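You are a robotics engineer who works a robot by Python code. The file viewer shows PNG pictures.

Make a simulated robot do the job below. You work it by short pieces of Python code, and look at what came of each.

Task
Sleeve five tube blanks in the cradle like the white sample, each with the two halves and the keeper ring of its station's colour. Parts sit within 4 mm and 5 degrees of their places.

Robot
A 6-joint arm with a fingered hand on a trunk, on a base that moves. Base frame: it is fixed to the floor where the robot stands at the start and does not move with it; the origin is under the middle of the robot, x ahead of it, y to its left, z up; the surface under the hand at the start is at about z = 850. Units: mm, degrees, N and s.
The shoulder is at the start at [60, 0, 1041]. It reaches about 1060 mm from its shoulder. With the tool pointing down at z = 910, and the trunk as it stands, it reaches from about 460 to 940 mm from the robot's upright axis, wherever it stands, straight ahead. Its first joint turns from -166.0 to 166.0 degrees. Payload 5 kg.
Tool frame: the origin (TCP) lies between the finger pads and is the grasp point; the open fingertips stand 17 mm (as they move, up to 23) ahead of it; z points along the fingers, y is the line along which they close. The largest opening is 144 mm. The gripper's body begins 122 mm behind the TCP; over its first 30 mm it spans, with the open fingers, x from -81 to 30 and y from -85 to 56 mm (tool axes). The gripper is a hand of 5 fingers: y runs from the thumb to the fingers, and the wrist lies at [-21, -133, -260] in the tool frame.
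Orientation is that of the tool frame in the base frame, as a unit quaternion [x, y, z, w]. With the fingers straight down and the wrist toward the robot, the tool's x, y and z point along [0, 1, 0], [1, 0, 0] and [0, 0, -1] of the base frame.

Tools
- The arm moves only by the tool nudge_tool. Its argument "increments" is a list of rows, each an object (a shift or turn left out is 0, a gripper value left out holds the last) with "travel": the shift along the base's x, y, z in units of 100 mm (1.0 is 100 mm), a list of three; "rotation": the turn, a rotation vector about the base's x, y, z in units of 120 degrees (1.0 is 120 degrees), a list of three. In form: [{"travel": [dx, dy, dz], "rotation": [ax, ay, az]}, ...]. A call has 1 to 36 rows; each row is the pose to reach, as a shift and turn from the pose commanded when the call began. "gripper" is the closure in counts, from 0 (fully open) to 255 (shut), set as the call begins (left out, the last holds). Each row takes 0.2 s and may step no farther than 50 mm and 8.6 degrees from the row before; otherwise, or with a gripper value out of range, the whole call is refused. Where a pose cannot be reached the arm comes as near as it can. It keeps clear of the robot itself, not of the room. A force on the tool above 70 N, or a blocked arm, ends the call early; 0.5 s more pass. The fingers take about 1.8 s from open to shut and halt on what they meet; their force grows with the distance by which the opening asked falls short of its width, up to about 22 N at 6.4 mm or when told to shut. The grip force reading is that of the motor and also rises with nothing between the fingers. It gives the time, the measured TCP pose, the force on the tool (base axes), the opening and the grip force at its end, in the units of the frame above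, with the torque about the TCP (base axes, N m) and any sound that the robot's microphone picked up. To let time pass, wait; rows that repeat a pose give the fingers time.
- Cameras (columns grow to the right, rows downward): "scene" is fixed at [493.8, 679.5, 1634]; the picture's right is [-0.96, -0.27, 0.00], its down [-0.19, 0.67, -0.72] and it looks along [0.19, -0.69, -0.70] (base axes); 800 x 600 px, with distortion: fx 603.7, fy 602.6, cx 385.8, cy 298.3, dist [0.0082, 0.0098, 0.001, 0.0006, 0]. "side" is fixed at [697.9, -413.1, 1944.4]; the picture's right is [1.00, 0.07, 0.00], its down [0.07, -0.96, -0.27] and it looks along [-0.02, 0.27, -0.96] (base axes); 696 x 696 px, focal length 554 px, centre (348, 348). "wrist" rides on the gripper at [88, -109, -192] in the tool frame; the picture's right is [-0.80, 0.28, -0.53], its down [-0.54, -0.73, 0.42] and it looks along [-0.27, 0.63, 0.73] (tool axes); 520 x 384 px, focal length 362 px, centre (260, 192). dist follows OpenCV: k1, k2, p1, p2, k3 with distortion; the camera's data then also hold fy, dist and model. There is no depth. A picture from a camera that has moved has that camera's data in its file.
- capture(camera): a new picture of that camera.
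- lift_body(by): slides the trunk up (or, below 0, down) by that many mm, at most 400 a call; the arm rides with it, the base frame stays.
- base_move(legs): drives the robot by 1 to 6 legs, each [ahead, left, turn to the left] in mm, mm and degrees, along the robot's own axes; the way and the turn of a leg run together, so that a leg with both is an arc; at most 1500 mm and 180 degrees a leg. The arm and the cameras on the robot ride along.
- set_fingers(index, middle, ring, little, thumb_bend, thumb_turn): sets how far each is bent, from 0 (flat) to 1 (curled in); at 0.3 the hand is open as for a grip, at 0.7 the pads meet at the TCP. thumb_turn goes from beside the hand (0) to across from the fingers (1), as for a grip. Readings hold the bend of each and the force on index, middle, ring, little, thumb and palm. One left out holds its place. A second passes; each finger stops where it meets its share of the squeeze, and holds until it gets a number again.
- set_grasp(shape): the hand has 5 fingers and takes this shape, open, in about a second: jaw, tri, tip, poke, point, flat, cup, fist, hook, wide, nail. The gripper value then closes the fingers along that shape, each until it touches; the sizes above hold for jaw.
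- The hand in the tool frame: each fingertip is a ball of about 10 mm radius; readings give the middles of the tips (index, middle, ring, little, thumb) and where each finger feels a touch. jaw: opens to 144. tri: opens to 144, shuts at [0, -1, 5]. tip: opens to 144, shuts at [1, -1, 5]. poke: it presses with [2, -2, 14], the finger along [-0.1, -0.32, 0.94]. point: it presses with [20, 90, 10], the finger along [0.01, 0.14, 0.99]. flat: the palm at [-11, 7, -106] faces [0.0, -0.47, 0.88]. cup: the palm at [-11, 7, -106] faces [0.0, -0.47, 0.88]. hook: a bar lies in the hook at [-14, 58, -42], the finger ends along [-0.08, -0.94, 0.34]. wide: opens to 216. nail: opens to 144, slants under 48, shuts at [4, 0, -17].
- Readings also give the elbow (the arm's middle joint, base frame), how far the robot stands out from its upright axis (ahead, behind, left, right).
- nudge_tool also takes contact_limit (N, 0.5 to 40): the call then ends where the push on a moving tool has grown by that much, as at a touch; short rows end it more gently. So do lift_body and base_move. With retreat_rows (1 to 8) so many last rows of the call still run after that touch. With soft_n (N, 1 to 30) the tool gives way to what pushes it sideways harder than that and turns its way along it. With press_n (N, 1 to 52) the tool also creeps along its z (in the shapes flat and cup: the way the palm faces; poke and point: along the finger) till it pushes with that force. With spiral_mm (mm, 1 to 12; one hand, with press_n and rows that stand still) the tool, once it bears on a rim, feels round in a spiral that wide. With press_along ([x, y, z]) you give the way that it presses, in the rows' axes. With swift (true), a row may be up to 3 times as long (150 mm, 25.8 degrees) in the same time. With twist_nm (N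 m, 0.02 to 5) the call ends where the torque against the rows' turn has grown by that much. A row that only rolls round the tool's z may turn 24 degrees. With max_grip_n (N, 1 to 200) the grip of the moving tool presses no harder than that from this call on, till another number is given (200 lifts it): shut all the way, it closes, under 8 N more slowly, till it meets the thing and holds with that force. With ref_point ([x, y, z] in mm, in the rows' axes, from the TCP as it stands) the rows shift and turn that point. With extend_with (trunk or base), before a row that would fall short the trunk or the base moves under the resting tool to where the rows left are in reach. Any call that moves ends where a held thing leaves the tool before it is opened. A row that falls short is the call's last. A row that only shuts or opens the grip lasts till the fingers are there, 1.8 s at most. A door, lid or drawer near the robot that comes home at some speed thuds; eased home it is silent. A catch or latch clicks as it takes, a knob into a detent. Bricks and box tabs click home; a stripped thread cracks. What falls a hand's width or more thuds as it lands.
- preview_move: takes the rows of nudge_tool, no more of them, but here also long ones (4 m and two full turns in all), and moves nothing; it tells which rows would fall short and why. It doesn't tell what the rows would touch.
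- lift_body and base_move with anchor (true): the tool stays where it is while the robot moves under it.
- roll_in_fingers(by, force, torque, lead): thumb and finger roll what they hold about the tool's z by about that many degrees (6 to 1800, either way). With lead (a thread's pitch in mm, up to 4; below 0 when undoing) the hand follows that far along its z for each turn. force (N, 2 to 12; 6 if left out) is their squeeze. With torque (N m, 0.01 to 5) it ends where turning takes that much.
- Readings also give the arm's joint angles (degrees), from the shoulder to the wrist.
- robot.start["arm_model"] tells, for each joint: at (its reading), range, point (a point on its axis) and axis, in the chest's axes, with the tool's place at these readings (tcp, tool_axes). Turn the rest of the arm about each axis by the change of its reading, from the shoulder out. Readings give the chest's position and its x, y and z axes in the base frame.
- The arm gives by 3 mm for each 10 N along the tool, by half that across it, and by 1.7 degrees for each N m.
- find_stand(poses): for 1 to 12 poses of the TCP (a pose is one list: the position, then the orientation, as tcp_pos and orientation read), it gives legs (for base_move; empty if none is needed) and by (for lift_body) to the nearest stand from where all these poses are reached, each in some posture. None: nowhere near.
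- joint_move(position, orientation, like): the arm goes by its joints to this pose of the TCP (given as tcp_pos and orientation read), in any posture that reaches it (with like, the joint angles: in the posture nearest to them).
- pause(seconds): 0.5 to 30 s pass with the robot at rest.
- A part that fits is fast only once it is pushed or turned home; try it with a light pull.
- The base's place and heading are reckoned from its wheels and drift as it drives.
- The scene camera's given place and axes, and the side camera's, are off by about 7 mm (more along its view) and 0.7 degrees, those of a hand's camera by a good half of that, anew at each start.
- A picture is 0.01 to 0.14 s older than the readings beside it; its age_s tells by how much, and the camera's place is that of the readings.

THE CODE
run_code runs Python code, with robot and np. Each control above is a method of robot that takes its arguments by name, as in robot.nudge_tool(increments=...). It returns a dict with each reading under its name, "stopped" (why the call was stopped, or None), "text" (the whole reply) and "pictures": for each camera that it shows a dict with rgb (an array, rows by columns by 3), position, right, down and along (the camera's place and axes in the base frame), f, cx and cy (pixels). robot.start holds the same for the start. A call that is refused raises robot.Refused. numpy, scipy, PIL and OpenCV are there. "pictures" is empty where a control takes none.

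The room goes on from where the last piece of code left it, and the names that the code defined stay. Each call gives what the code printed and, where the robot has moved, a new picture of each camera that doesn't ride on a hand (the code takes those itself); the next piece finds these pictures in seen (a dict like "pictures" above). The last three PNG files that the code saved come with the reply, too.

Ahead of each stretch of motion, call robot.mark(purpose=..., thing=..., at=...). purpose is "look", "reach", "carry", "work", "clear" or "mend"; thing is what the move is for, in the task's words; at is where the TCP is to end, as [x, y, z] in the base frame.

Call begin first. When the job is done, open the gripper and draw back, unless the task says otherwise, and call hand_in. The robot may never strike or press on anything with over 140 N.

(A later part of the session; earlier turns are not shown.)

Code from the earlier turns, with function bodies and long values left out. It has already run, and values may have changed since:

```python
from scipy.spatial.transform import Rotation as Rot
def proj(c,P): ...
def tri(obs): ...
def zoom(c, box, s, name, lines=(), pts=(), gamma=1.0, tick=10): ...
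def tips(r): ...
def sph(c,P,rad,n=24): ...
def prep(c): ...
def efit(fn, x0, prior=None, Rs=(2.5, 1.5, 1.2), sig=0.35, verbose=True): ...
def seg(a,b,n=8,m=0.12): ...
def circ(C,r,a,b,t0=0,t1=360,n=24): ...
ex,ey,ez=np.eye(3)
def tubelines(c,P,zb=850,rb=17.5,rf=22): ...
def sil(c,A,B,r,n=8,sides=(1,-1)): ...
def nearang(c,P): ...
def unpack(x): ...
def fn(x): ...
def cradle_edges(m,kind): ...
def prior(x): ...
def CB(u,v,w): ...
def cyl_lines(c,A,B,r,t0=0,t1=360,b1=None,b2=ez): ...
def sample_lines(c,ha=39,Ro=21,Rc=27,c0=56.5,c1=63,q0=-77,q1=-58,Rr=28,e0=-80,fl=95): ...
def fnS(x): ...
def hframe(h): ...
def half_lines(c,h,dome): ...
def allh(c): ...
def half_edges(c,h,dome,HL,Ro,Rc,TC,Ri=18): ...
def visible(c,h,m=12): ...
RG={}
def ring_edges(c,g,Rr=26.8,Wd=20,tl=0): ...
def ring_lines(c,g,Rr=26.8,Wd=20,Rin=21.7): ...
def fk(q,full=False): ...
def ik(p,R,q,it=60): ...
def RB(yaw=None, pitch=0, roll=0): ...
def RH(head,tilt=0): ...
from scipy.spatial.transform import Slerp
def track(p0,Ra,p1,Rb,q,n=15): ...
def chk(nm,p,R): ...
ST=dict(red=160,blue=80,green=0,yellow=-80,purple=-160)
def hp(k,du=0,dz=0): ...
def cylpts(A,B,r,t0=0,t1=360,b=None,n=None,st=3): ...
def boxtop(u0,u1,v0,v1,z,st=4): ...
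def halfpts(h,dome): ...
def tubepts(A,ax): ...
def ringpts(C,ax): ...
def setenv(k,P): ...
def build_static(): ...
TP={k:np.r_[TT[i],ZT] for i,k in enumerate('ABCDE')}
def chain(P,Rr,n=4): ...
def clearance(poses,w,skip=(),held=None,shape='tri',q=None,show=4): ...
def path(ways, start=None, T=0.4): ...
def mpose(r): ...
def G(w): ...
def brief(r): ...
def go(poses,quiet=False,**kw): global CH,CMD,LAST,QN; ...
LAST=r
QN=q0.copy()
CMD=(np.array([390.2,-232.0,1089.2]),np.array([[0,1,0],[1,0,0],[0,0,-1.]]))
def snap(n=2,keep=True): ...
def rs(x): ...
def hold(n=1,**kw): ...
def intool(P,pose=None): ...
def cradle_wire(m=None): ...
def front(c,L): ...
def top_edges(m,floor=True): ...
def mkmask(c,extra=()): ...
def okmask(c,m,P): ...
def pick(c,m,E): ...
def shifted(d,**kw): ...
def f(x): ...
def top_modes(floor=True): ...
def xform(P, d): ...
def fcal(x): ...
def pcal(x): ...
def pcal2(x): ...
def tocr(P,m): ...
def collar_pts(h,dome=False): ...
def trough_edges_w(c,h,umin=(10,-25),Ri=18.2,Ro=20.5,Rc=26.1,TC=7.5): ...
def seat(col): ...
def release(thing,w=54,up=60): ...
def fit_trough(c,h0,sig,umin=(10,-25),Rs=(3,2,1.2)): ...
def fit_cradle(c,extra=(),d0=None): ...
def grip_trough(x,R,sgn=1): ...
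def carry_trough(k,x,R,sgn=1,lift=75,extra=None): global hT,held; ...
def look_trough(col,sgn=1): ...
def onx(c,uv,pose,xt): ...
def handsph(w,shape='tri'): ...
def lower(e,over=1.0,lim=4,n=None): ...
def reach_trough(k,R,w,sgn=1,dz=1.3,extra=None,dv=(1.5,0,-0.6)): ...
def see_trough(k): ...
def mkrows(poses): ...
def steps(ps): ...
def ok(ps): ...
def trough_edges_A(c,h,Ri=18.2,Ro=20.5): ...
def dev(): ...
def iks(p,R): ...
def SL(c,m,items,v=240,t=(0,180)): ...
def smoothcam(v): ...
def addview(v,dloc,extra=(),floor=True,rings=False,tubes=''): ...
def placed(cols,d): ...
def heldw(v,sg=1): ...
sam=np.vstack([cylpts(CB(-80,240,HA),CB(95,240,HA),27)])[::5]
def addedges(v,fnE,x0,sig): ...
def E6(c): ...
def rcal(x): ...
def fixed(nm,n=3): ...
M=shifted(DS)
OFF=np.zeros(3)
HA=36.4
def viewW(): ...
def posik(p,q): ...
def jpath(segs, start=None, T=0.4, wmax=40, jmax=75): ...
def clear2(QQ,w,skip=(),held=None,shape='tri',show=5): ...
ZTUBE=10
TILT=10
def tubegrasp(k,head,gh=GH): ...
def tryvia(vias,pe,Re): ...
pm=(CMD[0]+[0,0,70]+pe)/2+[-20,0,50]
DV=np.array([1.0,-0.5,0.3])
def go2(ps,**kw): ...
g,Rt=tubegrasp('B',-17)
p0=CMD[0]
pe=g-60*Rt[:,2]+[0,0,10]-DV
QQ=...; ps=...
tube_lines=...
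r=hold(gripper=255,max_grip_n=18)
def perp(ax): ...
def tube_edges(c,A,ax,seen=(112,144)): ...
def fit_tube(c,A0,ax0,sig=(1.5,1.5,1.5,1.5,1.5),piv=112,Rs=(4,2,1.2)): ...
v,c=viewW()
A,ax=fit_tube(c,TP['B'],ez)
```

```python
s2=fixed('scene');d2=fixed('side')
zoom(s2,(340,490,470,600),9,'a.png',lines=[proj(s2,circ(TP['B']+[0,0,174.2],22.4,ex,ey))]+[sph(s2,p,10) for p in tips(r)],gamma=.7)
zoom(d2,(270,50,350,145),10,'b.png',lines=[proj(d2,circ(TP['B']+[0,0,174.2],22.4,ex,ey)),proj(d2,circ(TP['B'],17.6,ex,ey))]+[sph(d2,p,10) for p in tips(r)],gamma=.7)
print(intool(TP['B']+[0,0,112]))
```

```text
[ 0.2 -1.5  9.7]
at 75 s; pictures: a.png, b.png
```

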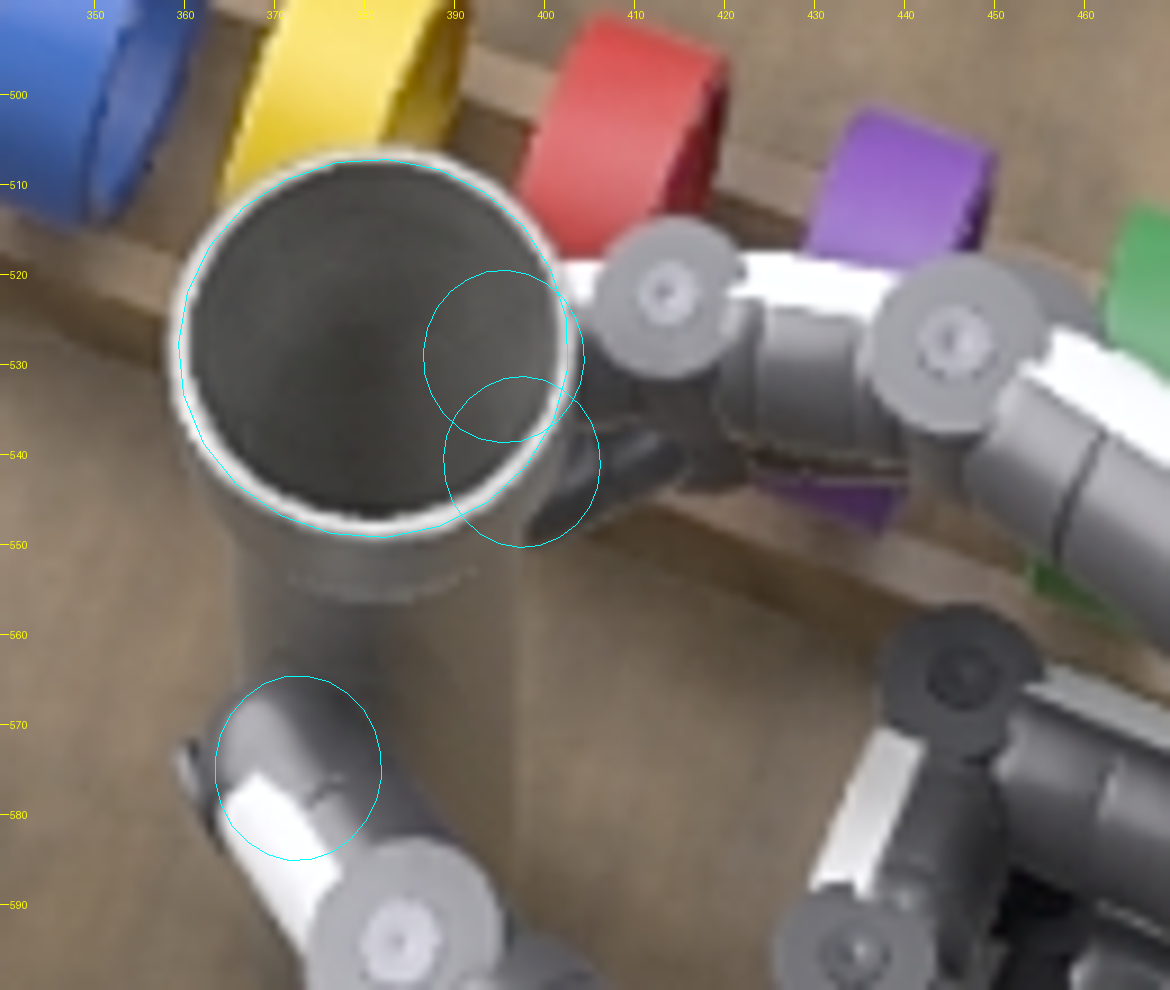

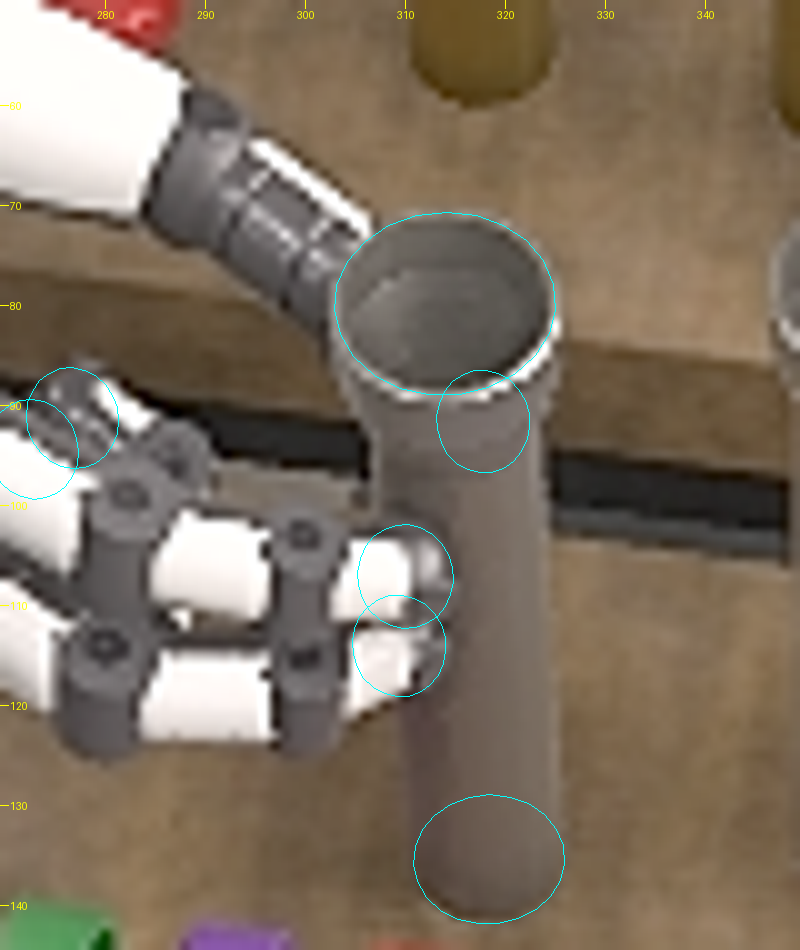

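```python
def tube_edges(c,A,ax,seen=(112,144),rb=None,rf=None,rm=None):
    rb,rf,rm=(TD if rb is None else(rb,rf,rm))
    out=[(c,e,'any') for e in sil(c,A+ax*seen[0],A+ax*seen[1],rb,10)]+[(c,e,'any') for e in sil(c,A+ax*162.5,A+ax*173,rf,5)]
    v_=c['position']-(A+ax*174.2);b=v_-ax*(v_@ax);b/=np.linalg.norm(b);n=np.cross(ax,b)
    if v_@ax>4: out.append((c,circ(A+ax*174.2,rm,b,n,0,350,36),'ridge'))
    else: out.append((c,circ(A+ax*174.2,rf-.3,b,n,-70,70,16),'any'))
    return out
x,_=efit(lambda x:tube_edges(c,TP['B']+x[:3],ez,(112,144),*x[3:]),[0,0,0,17.8,23.8,22.8],lambda x:x[:3]/0.5,Rs=(2,1.2));print(x.round(2).tolist());TD=tuple(x[3:])
def tubeplace(col,Rp,tA,tax):
    # TCP such that the tube (tA,tax in the tool) lies in its seat
    return CB(-80.5+112,ST[col],HA+0.3)-Rp@(tA+tax*112)
Rp=RB(pitch=-TILT,roll=-3)
tA=np.array([0,-1,ZTUBE])-112*np.array([np.cos(np.radians(TILT)),0,-np.sin(np.radians(TILT))]);tax=np.array([np.cos(np.radians(TILT)),0,-np.sin(np.radians(TILT))])
held=tubepts(tA,tax)[::4];setenv('tubeB',None)
tg=tubeplace('red',Rp,tA,tax);p0=CMD[0]
ps,QQ=jpath([('L',p0+[0,0,30],None,90),('L',p0+[-5,-5,85],None,170),('L',tg-DV+[-12,30,85],Rp,210),('L',tg-DV+[-3,0,45],Rp,150),('L',tg-DV+[-2,0,22],Rp,80)],wmax=38)
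clear2(QQ,33,held=held,show=8)
robot.mark(purpose='carry',thing='tube blank for the red station',at=tg.round(1).tolist())
if ok(ps): r=go2(ps)
v,c=viewW();p,R=mpose(r)
d,L=fit_cradle(c,[held@R.T+p,sam]+placed(list(ST),OFF),np.zeros(4));m=shifted(d)
A,ax=fit_tube(c,p+R@tA,R@tax);print(d.round(2).tolist(),'flare end',tocr(A+174.2*ax,m),'grip',tocr(A+112*ax,m),'free end',tocr(A,m),'in tool',intool(A+112*ax))
zoom(c,(40,100,380,384),3.5,'a.png',lines=L+[proj(c,e[1]) for e in tube_edges(c,A,ax)],gamma=0.7,tick=20)
```

```text
n 62 med px 0.16
[-1.55, -0.58, 0.24, 18.03, 23.44, 22.11]
 rows 21 q min [ -64.   21.   68. -121.  112.   80.] max [-23.  58.  91. -67. 140. 163.] | near: [('held-Rpurple', (3.1, 7.0)), ('held-table', (5.6, 0.0)), ('held-cradle', (5.8, 19.0)), ('held-Tred', (11.4, 20.0)), ('held-Rgreen', (13.6, 8.5)), ('Tred', (16.4, 20.0, [12.0, 26.0, 6.0])), ('held-Rred', (16.9, 6.0)), ('held-sample', (18.5, 12.5))]
  every row is in reach (np.float64(27.2), np.float64(7.34))
 t 79.3 tcp [557.4 100.2 970.7] dev [-3.3 12.8 40.9] rot [0.33, -0.05, -0.12] F [-0.4, 0.2, -0.3] Tq [0.02, 0.03, -0.02] w 6.1 gf 0.2 ff [0.1, 0.0, 0.1, 0.0, 0.1, 0.0] stop stopped in row 20: the held thing left the tool; the commanded pose is now the measured one
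   tips [[12.2, 16.7, 6.3], [-12.2, 12.8, 6.0], [0.6, -15.0, 4.5]] chest z 1039.3 []
[-0.38, -1.2, -0.11, 0.02] flare end [ 88.1 175.8 103.2] grip [ 26.2 179.  108.5] free end [-85.2 184.9 118.1] in tool [ 0.2 -5.7  0.5]
at 79 s; pictures: scene, side, a.png
```

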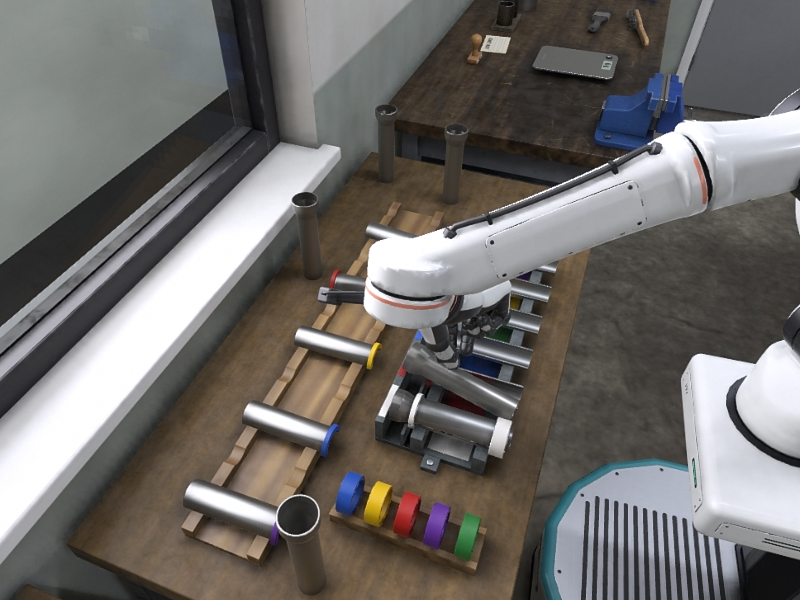

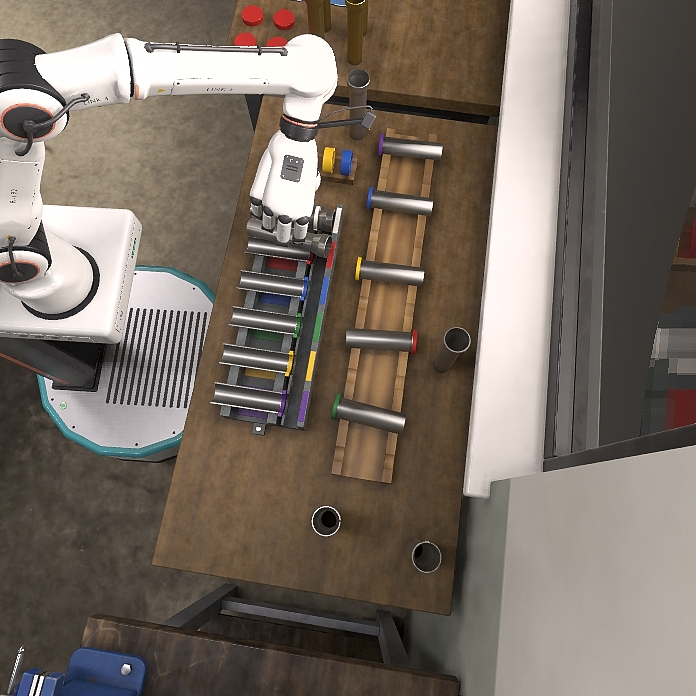

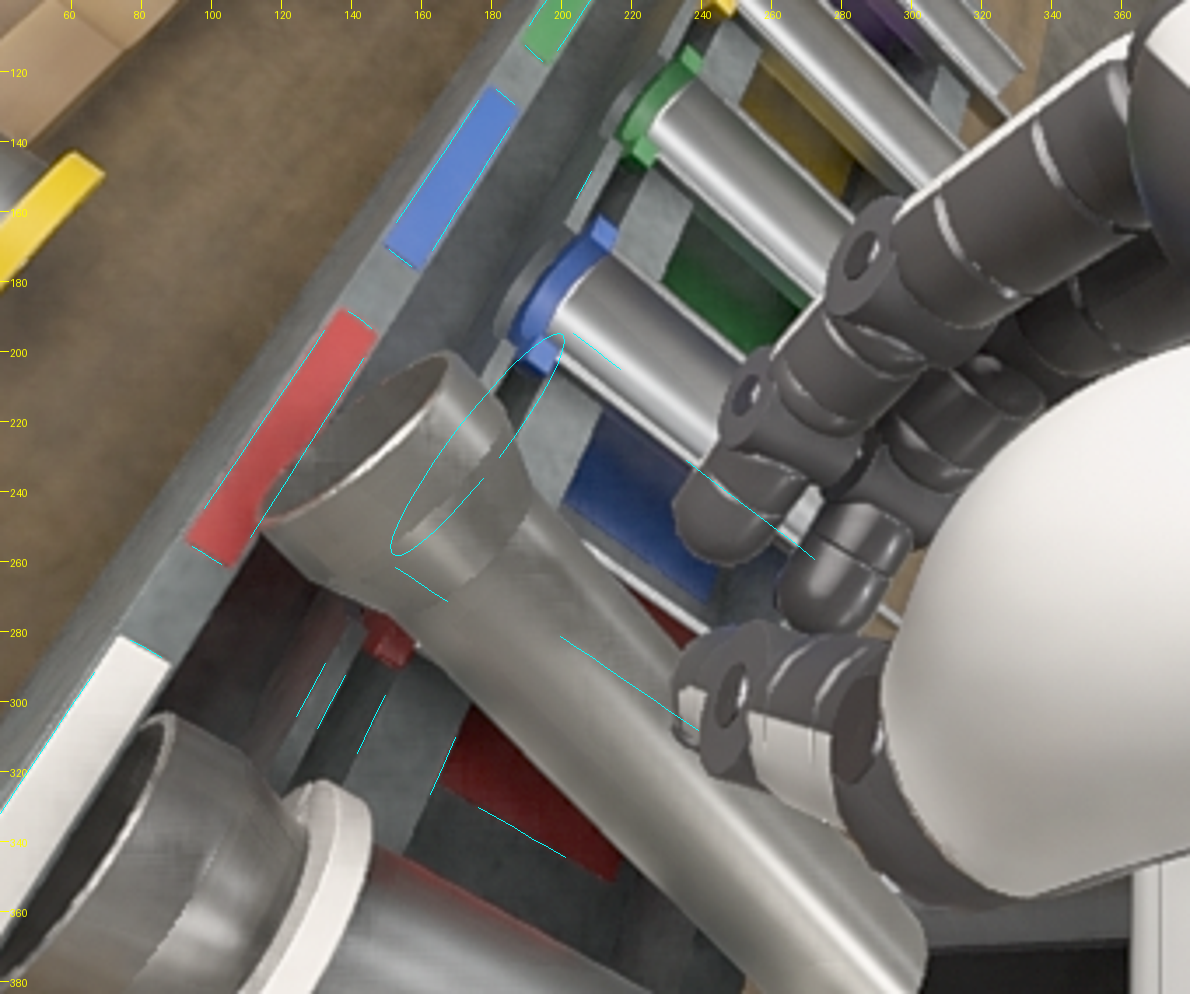

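```python
print(LAST['text'])
s2=fixed('scene');d2=fixed('side');v,c=viewW()
zoom(s2,(320,310,540,580),5,'a.png',lines=sum([ring_lines(s2,g_) for g_ in RG.values()],[])+half_lines(s2,seat('red'),False),gamma=.8)
zoom(d2,(235,195,355,305),10,'b.png',lines=half_lines(d2,seat('red'),False)+half_lines(d2,seat('blue'),False),gamma=.8)
zoom(c,(0,60,420,384),3,'c.png',gamma=0.7,tick=20)
```

```text
time_s: 79.3
tcp_pos: [557.4, 100.2, 970.7]
orientation: [0.995, -0.05, -0.088, 0.019]
force: [-0.4, 0.2, -0.3]
torque: [0.02, 0.03, -0.02]
width: 6.1
gripper_force: 0.2
shape: tri
bend: [0.66, 0.68, 0.95, 0.96, 0.69, 1.0]
finger forces: [0.1, 0.0, 0.1, 0.0, 0.1, 0.0]
fingertips: [[12.2, 16.7, 6.3], [-12.2, 12.8, 6.0], [-35.5, -9.1, -77.5], [-51.6, -12.1, -88.5], [0.6, -15.0, 4.5]]
joint angles: [-24.4, 26.2, 0.0, 85.6, -70.1, 120.0, 79.8]
elbow: [233.8, 81.3, 1342.7]
joints allow a turn about the tool's z of: [40.0, -220.0]
trunk travel left (down, up): [-450.0, 140.0]
robot x, y, heading: [-2.6, -0.2, 0.2]
stands out: [710.0, 319.0, 319.0, 319.0]
chest position: [1.1, 1.5, 1039.3]
chest axes: [[1.0, -0.0001, -0.0009], [0.0001, 1.0, -0.001], [0.0009, 0.001, 1.0]]
stopped in row 20: the held thing left the tool; the commanded pose is now the measured one
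at 79 s; pictures: a.png, b.png, c.png
```

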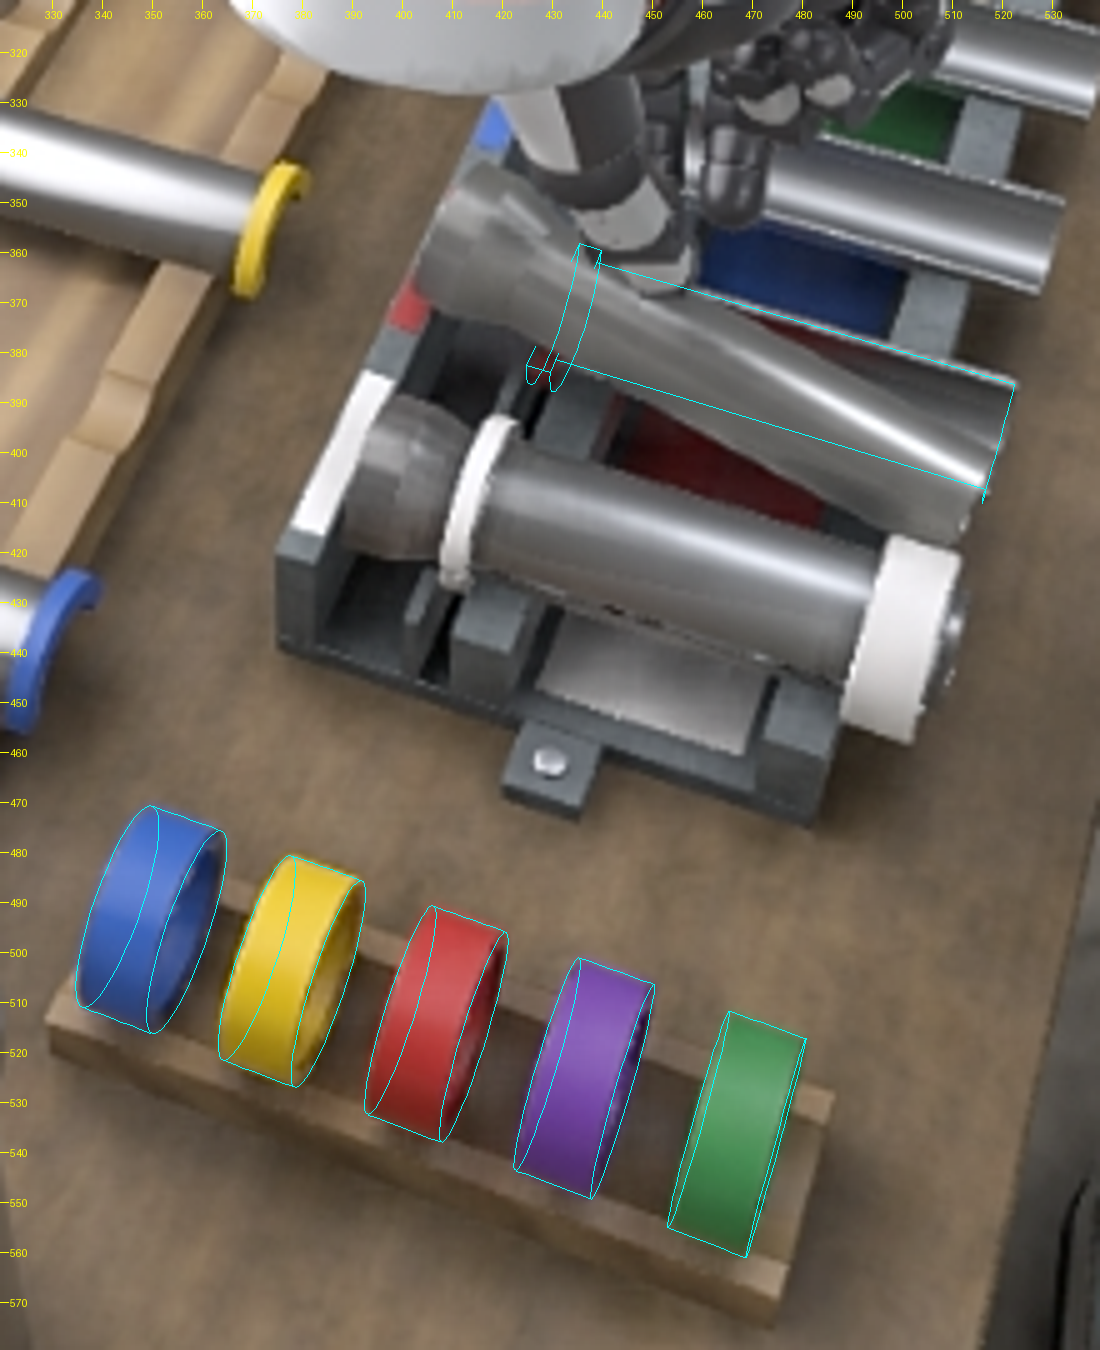

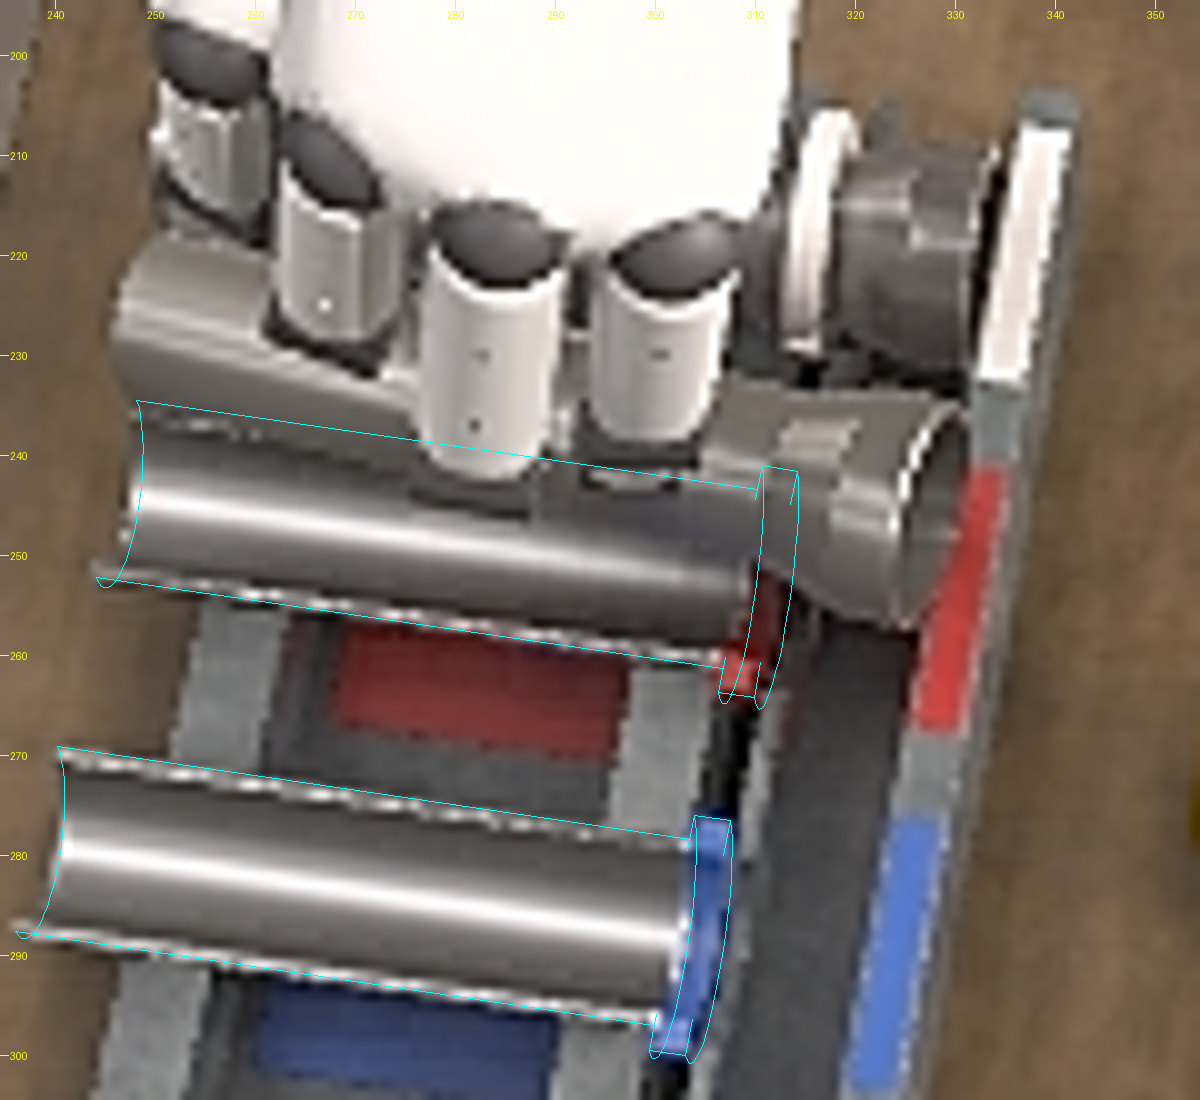

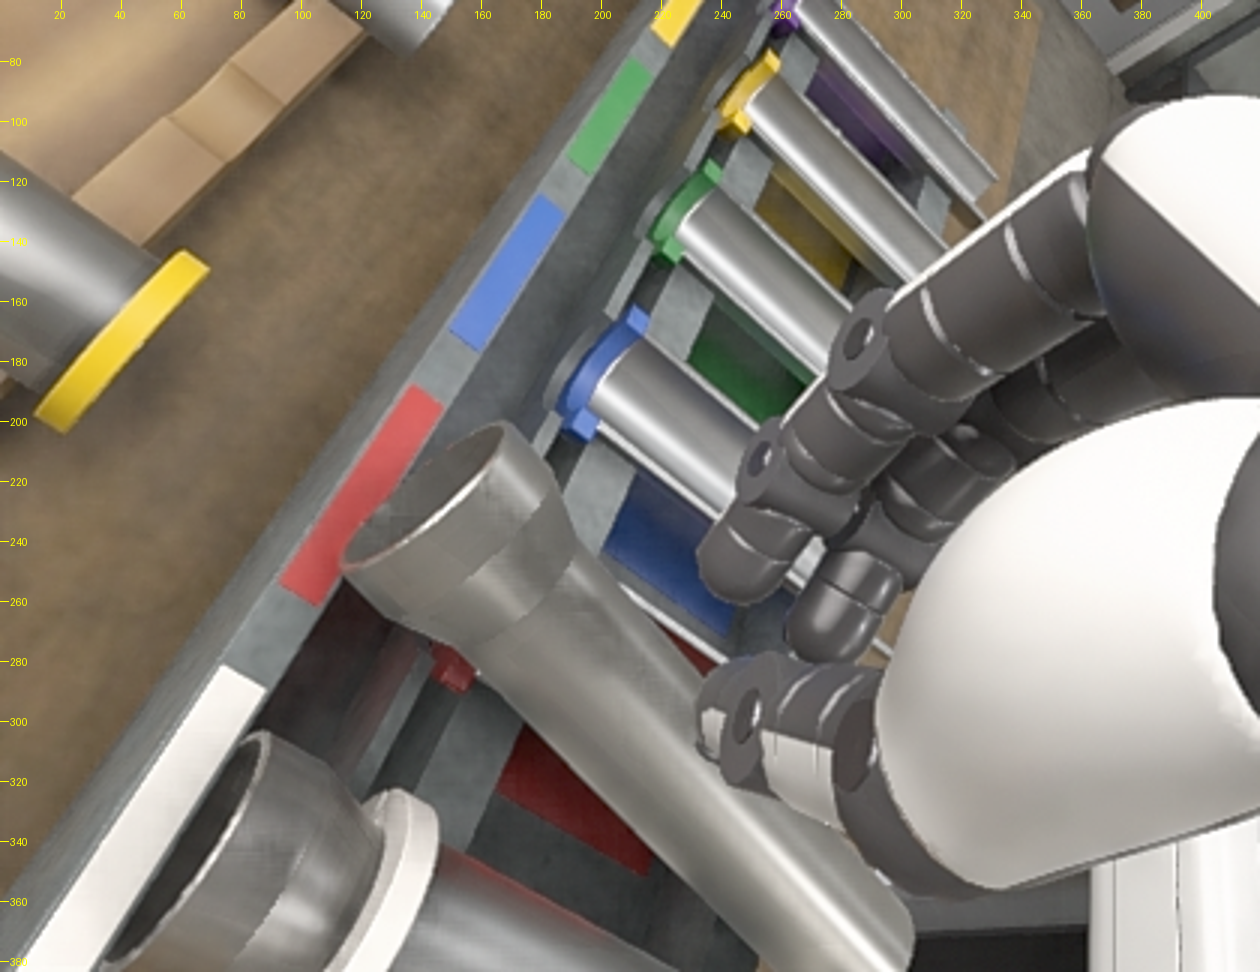

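```python
c_=c
Pf,e1=tri([(s2,(409.5,355.5)),(d2,(327.5,245.5)),(c,(141,226))]);Pe,e2=tri([(s2,(514.5,405)),(d2,(249,226.5))])
print(tocr(Pf,M),e1,tocr(Pe,M),e2,np.linalg.norm(Pf-Pe))
def un(x):
    ax=Rot.from_euler('ZY',[x[3],x[4]],degrees=True).as_matrix()[:,0];return x[:3]-92*ax,ax
ax=(Pf-Pe)/np.linalg.norm(Pf-Pe);x0=np.r_[Pf-82.2*ax,np.degrees(np.arctan2(ax[1],ax[0])),-np.degrees(np.arcsin(ax[2]))]
TD=(17.8,23.5,22.4)
def f(x):
    A,ax=un(x);out=tube_edges(c,A,ax,(105,144))
    out+=[(c,e,'any') for e in sil(c,A+ax*30,A+ax*100,17.8,10) if proj(c,e)[:,0].mean()<230]
    out+=[(s2,e,'any') for e in sil(s2,A+ax*10,A+ax*100,17.8,12)]+[(s2,e,'any') for e in sil(s2,A+ax*162,A+ax*173,23.5,4)]
    out+=[(d2,e,'any') for e in sil(d2,A+ax*162,A+ax*173,23.5,4)]+[(d2,e,'any') for e in sil(d2,A+ax*2,A+ax*25,17.8,5)]
    return out
x,_=efit(f,x0,lambda x:(x-x0)/[2,2,2,2,2],Rs=(3,2,1.2));A,ax=un(x);XF=x
print(x,'free',tocr(A,M),'mid',tocr(x[:3],M),'flare',tocr(A+174.2*ax,M))
zoom(s2,(390,325,540,440),8,'a.png',lines=tube_lines(s2,A,ax)+[proj(s2,circ(A,17.8,*perp(ax)))],gamma=.8)
zoom(d2,(235,205,345,275),10,'b.png',lines=tube_lines(d2,A,ax)+[proj(d2,circ(A,17.8,*perp(ax)))],gamma=.8)
zoom(c,(90,180,330,384),5,'c.png',lines=tube_lines(c,A,ax)+[proj(c,circ(A,17.8,*perp(ax)))],gamma=0.7,tick=20)
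```

```text
[ 95.8 167.1  66.1] [array([ 0.1, -0.2]), array([-0.,  0.]), array([-0.5,  0.3])] [-73.5 190.7  53.5] [array([0.2, 0. ]), array([0.2, 0. ])] 171.37599064362647
n 114 med px 0.26
[548.2 108.  917.8 -15.   -7.1] free [-74.1 194.2  44.9] mid [ 15.9 179.   56.2] flare [ 96.4 165.4  66.4]
at 79 s; pictures: a.png, b.png, c.png
```

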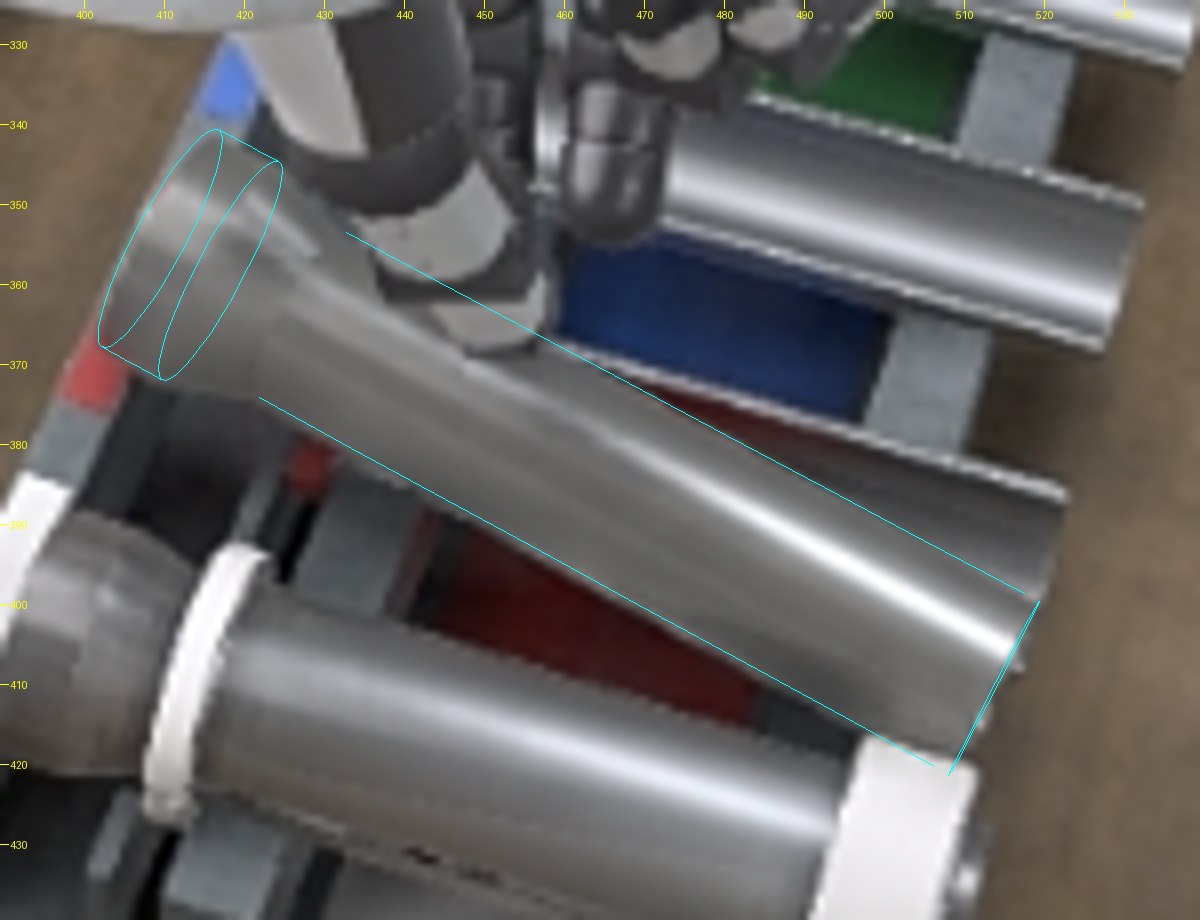

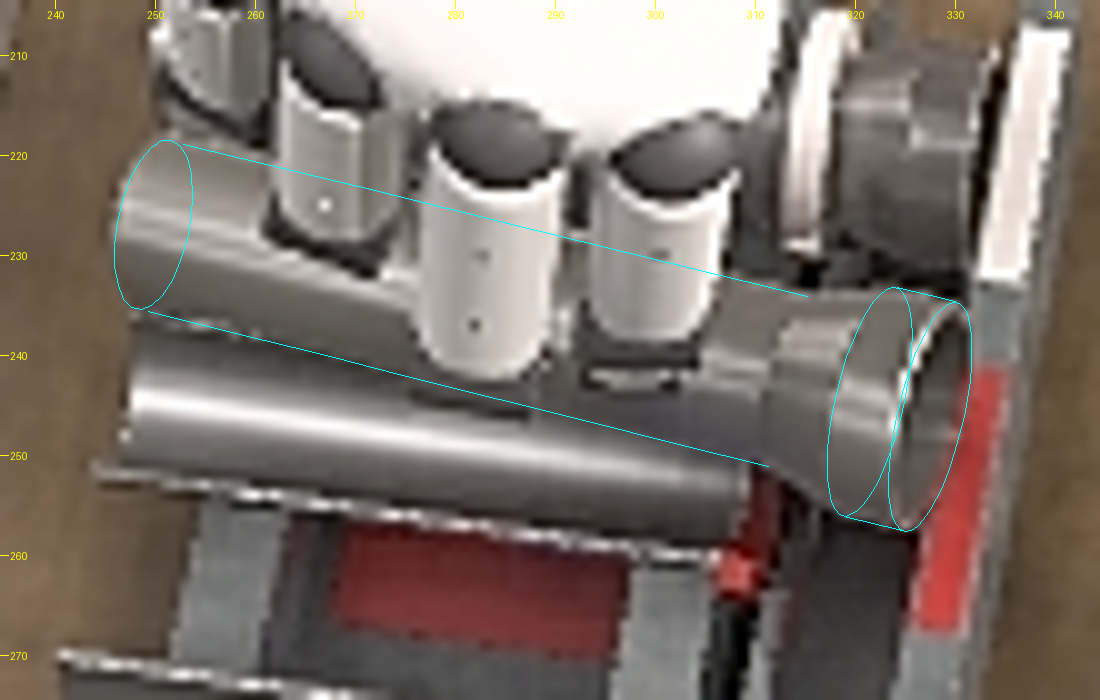

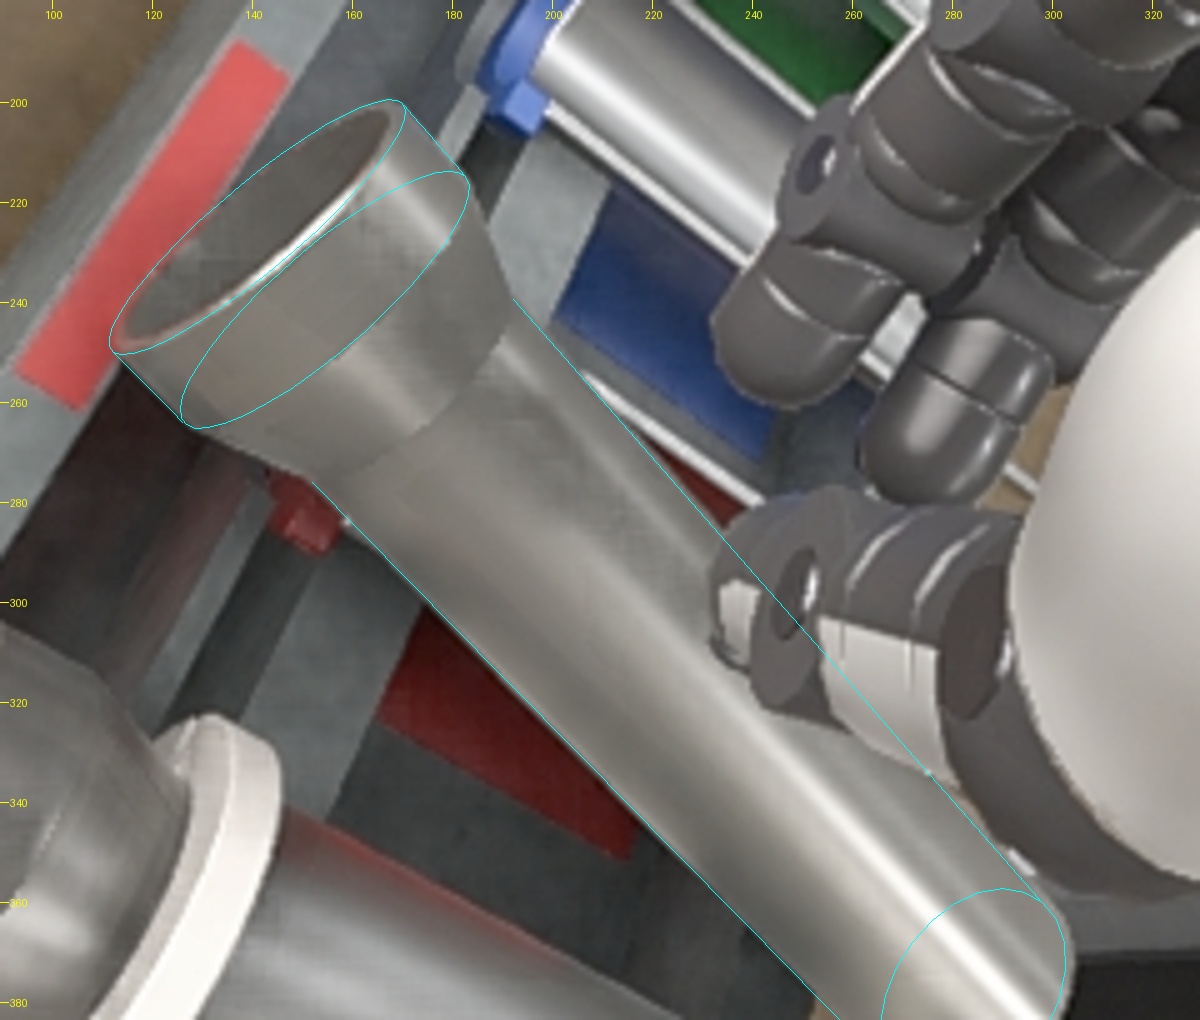

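```python
CM=91
def Raxis(ax,roll=0):
    y=np.cross(-ez,ax);y/=np.linalg.norm(y);return np.stack([ax,y,np.cross(ax,y)],1)@Rot.from_euler('x',roll,degrees=True).as_matrix()
A,ax=un(XF);setenv('tubeB',tubepts(A,ax))
Rg=Raxis(ax,6);g=A+CM*ax-Rg@[0,-1,4.3]
ps,QQ=jpath([('L',g-DV+[0,0,36],Rg,60),('L',g-DV,Rg,50)])
clear2(QQ,46,show=6)
robot.mark(purpose='mend',thing='tube blank that slipped',at=g.round(1).tolist())
if ok(ps):
    r=go(ps,gripper=G(46),contact_limit=6)
    v,c=viewW();zoom(c,(100,140,400,384),4,'a.png',lines=tube_lines(c,A,ax)+[sph(c,p,10) for p in tips(r)],gamma=0.7,tick=20)
```

```text
rows 9 q min [-26.  15.  87. -69.  92.  83.] max [-24.  25. 105. -56. 118. 116.] | near: [('tubeB', (5.3, 7.0, [-12.0, 32.0, 6.0])), ('sample', (5.8, 8.0, [0.0, -34.0, 4.0])), ('Tred', (6.4, 8.0, [-12.0, 32.0, 6.0])), ('cradle', (18.6, 8.0, [12.0, 32.0, 6.0])), ('Tblue', (26.3, 8.0, [-12.0, 54.0, -9.0])), ('table', (50.8, 8.0, [-12.0, 32.0, 6.0]))]
  every row is in reach (np.float64(8.9), np.float64(7.16))
 t 82.1 tcp [546.4 108.9 922.5] dev [1.  1.5 1. ] rot [-0.18, 0.34, 0.19] F [0.1, -0.1, 0.7] Tq [-0.02, 0.0, 0.0] w 43.8 gf 0.0 ff [0.0, 0.0, 0.0, 0.0, 0.0, 0.1] stop None
   tips [[12.4, 33.8, 6.6], [-12.9, 32.6, 4.7], [0.5, -33.9, 3.7]] chest z 1039.4 []
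at 82 s; pictures: scene, side, a.png
```

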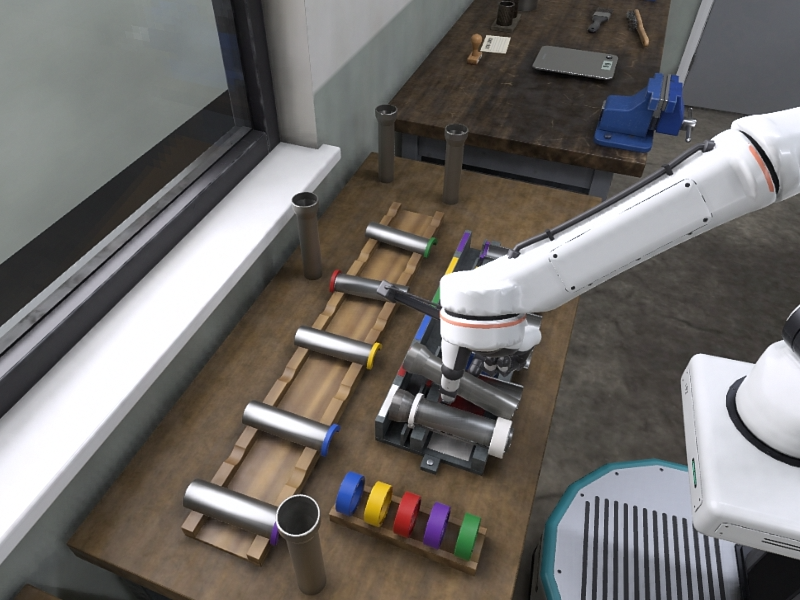

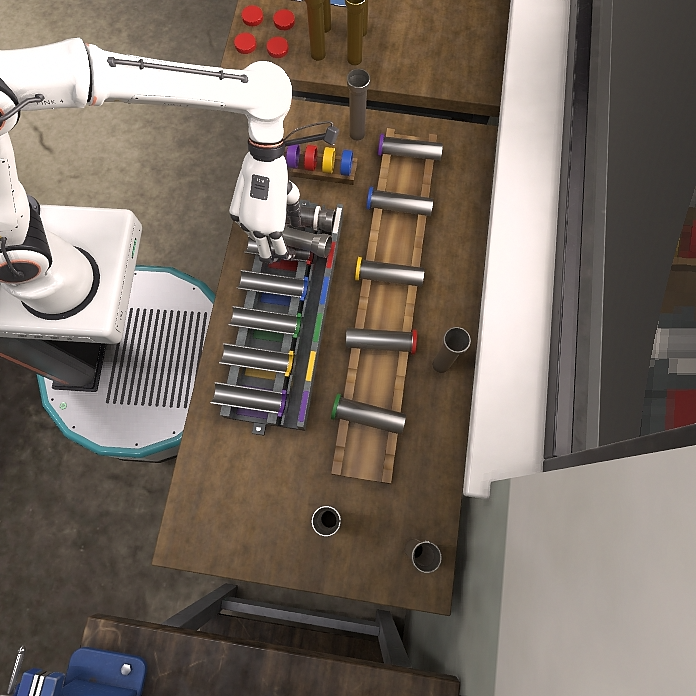

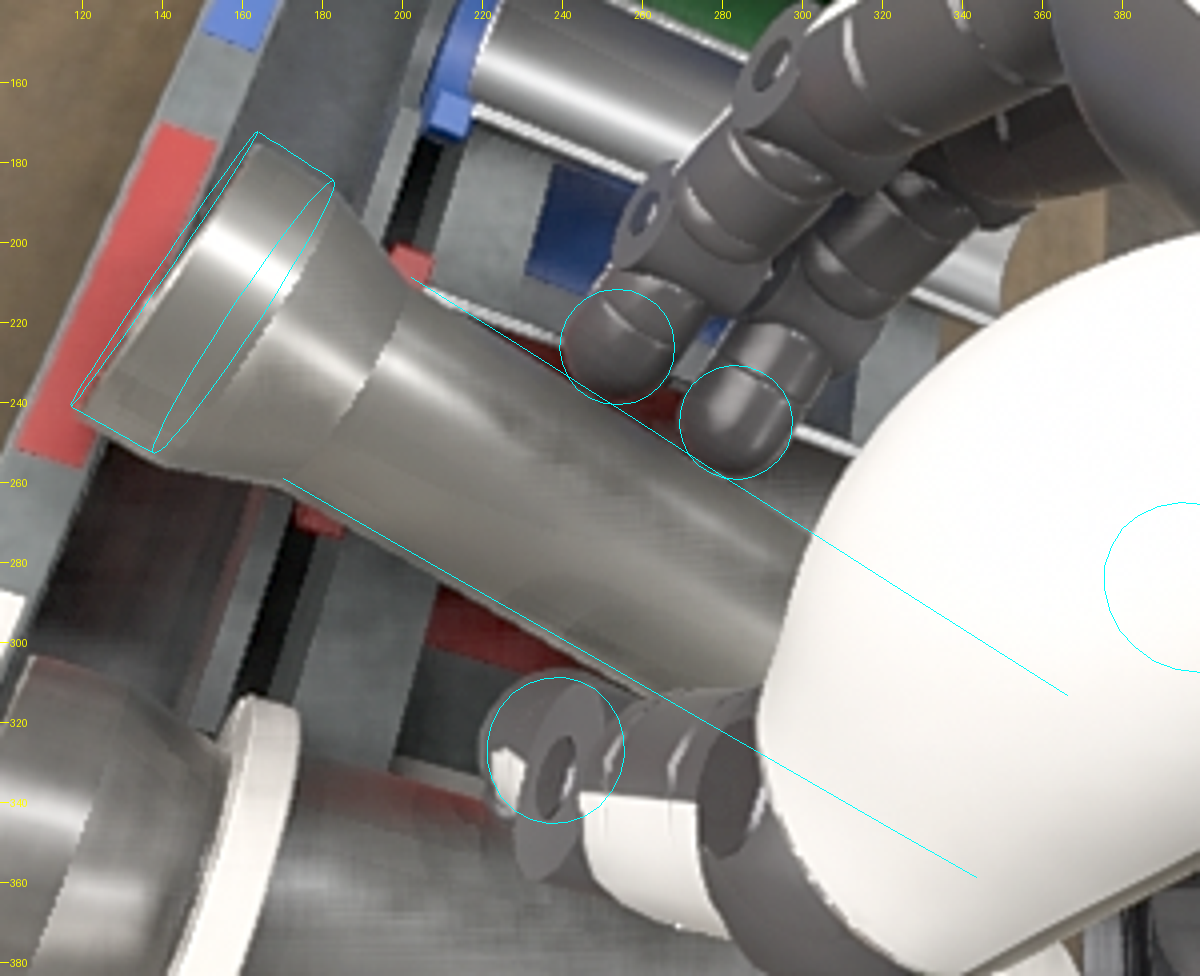

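```python
r=go([(CMD[0]-[0,0,1.3],CMD[1])]*5,gripper=255,max_grip_n=200)
tA=np.array([-CM,-1,4.3]);tax=ex.copy();held=tubepts(tA,tax)[::3];setenv('tubeB',None)
Rp=RB(roll=0);tg=tubeplace('red',Rp,tA,tax);p0=CMD[0]
ps,QQ=jpath([('L',p0+[0,0,14],None,35),('L',tg-DV+[-2.5,0,31],Rp,45)],wmax=20)
clear2(QQ,33,held=held,show=6)
if min(r['finger forces'][0],r['finger forces'][1])>3 and ok(ps):
    r=go(ps);print(r['text'].split('\n')[3:6])
def look_tube(col,name='a.png'):
    global tA,tax
    v,c=viewW();p,R=mpose(LAST);s2=fixed('scene',2);d2=fixed('side',2)
    d,L=fit_cradle(c,[held@R.T+p,sam]+placed(list(ST),OFF),np.zeros(4));m=shifted(d)
    A,ax=fit_tube(c,p+R@tA,R@tax,sig=(2,1,1,1.5,2),piv=CM,Rs=(5,3,1.5))
    print(' cradle',d.round(2).tolist(),'flare end',tocr(A+174.2*ax,m),'grip',tocr(A+CM*ax,m),'free end',tocr(A,m),'in tool',intool(A+CM*ax),(ax@R).round(3).tolist())
    zoom(c,(40,100,380,384),3.2,name,lines=L+[proj(c,e[1]) for e in tube_edges(c,A,ax)],gamma=0.7,tick=20)
    A2=A-d[:3];u=proj(s2,A2+90*ax)[0];zoom(s2,(u[0]-80,u[1]-50,u[0]+80,u[1]+50),7,'b.png',lines=tube_lines(s2,A2,ax)+[proj(s2,circ(A2,17.8,*perp(ax)))],gamma=.8)
    u=proj(d2,A2+90*ax)[0];zoom(d2,(u[0]-55,u[1]-30,u[0]+55,u[1]+30),9,'c.png',lines=tube_lines(d2,A2,ax)+[proj(d2,circ(A2,17.8,*perp(ax)))],gamma=.8)
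    return A-d[:3],ax
A,ax=look_tube('red')
```

```text
t 83.6 tcp [546.1 109.3 919. ] dev [ 0.7  1.9 -1.2] rot [-0.18, 0.33, 0.3] F [-0.9, 0.2, -0.3] Tq [-0.01, -0.03, 0.01] w 30.9 gf 21.9 ff [9.9, 9.3, 0.0, 0.0, 19.6, 0.0] stop None
   tips [[12.3, 24.4, 5.5], [-13.5, 25.7, 5.1], [-0.2, -27.0, 3.4]] chest z 1039.3 ['touch: [[11.6, 17.9, 5.1], [-12.6, 17.7, 4.3], -, -, [-0.5, -18.0, 5.0]]']
 rows 8 q min [-26.  16. 103. -62.  92. 101.] max [-25.  17. 105. -56.  99. 116.] | near: [('held-Tred', (0.5, 0.5)), ('held-cradle', (0.8, 0.0)), ('held-sample', (2.8, 0.0)), ('Tred', (10.3, 0.0, [-12.0, 31.0, 2.0])), ('sample', (10.6, 0.0, [0.0, -28.0, 4.0])), ('cradle', (20.5, 0.0, [12.0, 26.0, 6.0]))]
  every row is in reach (np.float64(5.4), np.float64(3.51))
 t 85.5 tcp [538.5  89.4 932.5] dev [ 1.   0.4 -0.7] rot [-0.22, 0.13, 0.24] F [0.3, 0.3, -3.2] Tq [0.01, 0.0, 0.02] w 30.3 gf 22.2 ff [10.1, 9.9, 0.0, 0.0, 19.7, 0.0] stop None
   tips [[12.3, 24.4, 5.5], [-13.5, 25.7, 5.1], [-0.2, -27.0, 3.4]] chest z 1039.3 ['touch: [[12.1, 18.1, 5.0], [-13.3, 17.9, 3.4], -, -, [-0.2, -18.3, 5.1]]']
['force: [0.3, 0.3, -3.2]', 'torque: [0.01, 0.0, 0.02]', 'width: 30.3']
Traceback (most recent call last):
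  File "code54", line 13, in look_tube
    A,ax=fit_tube(c,p+R@tA,R@tax,sig=(2,1,1,1.5,2),piv=CM,Rs=(5,3,1.5))
         ~~~~~~~~^^^^^^^^^^^^^^^^^^^^^^^^^^^^^^^^^^^^^^^^^^^^^^^^^^^^^^
  File "code48", line 16, in fit_tube
    x,_=efit(lambda x:tube_edges(c,*un(x)),np.zeros(5),lambda x:x/np.array(sig),Rs=Rs,verbose=False);return un(x)
        ~~~~^^^^^^^^^^^^^^^^^^^^^^^^^^^^^^^^^^^^^^^^^^^^^^^^^^^^^^^^^^^^^^^^^^^^^^^^^^^^^^^^^^^^^^^^
  File "code8", line 39, in efit
    s=least_squares(rs,x,loss='cauchy',f_scale=1.5,max_nfev=15); x=s.x
  File "code8", line 36, in rs
    r=[(((proj(c,P)-q)*n).sum(1)/sig)[ok] for (c,P,_),(q,n,ok) in zip(fn(x),T)]
          ~~~~~~~~~^~
ValueError: operands could not be broadcast together with shapes (16,2) (36,2)
at 86 s; pictures: scene, side
```

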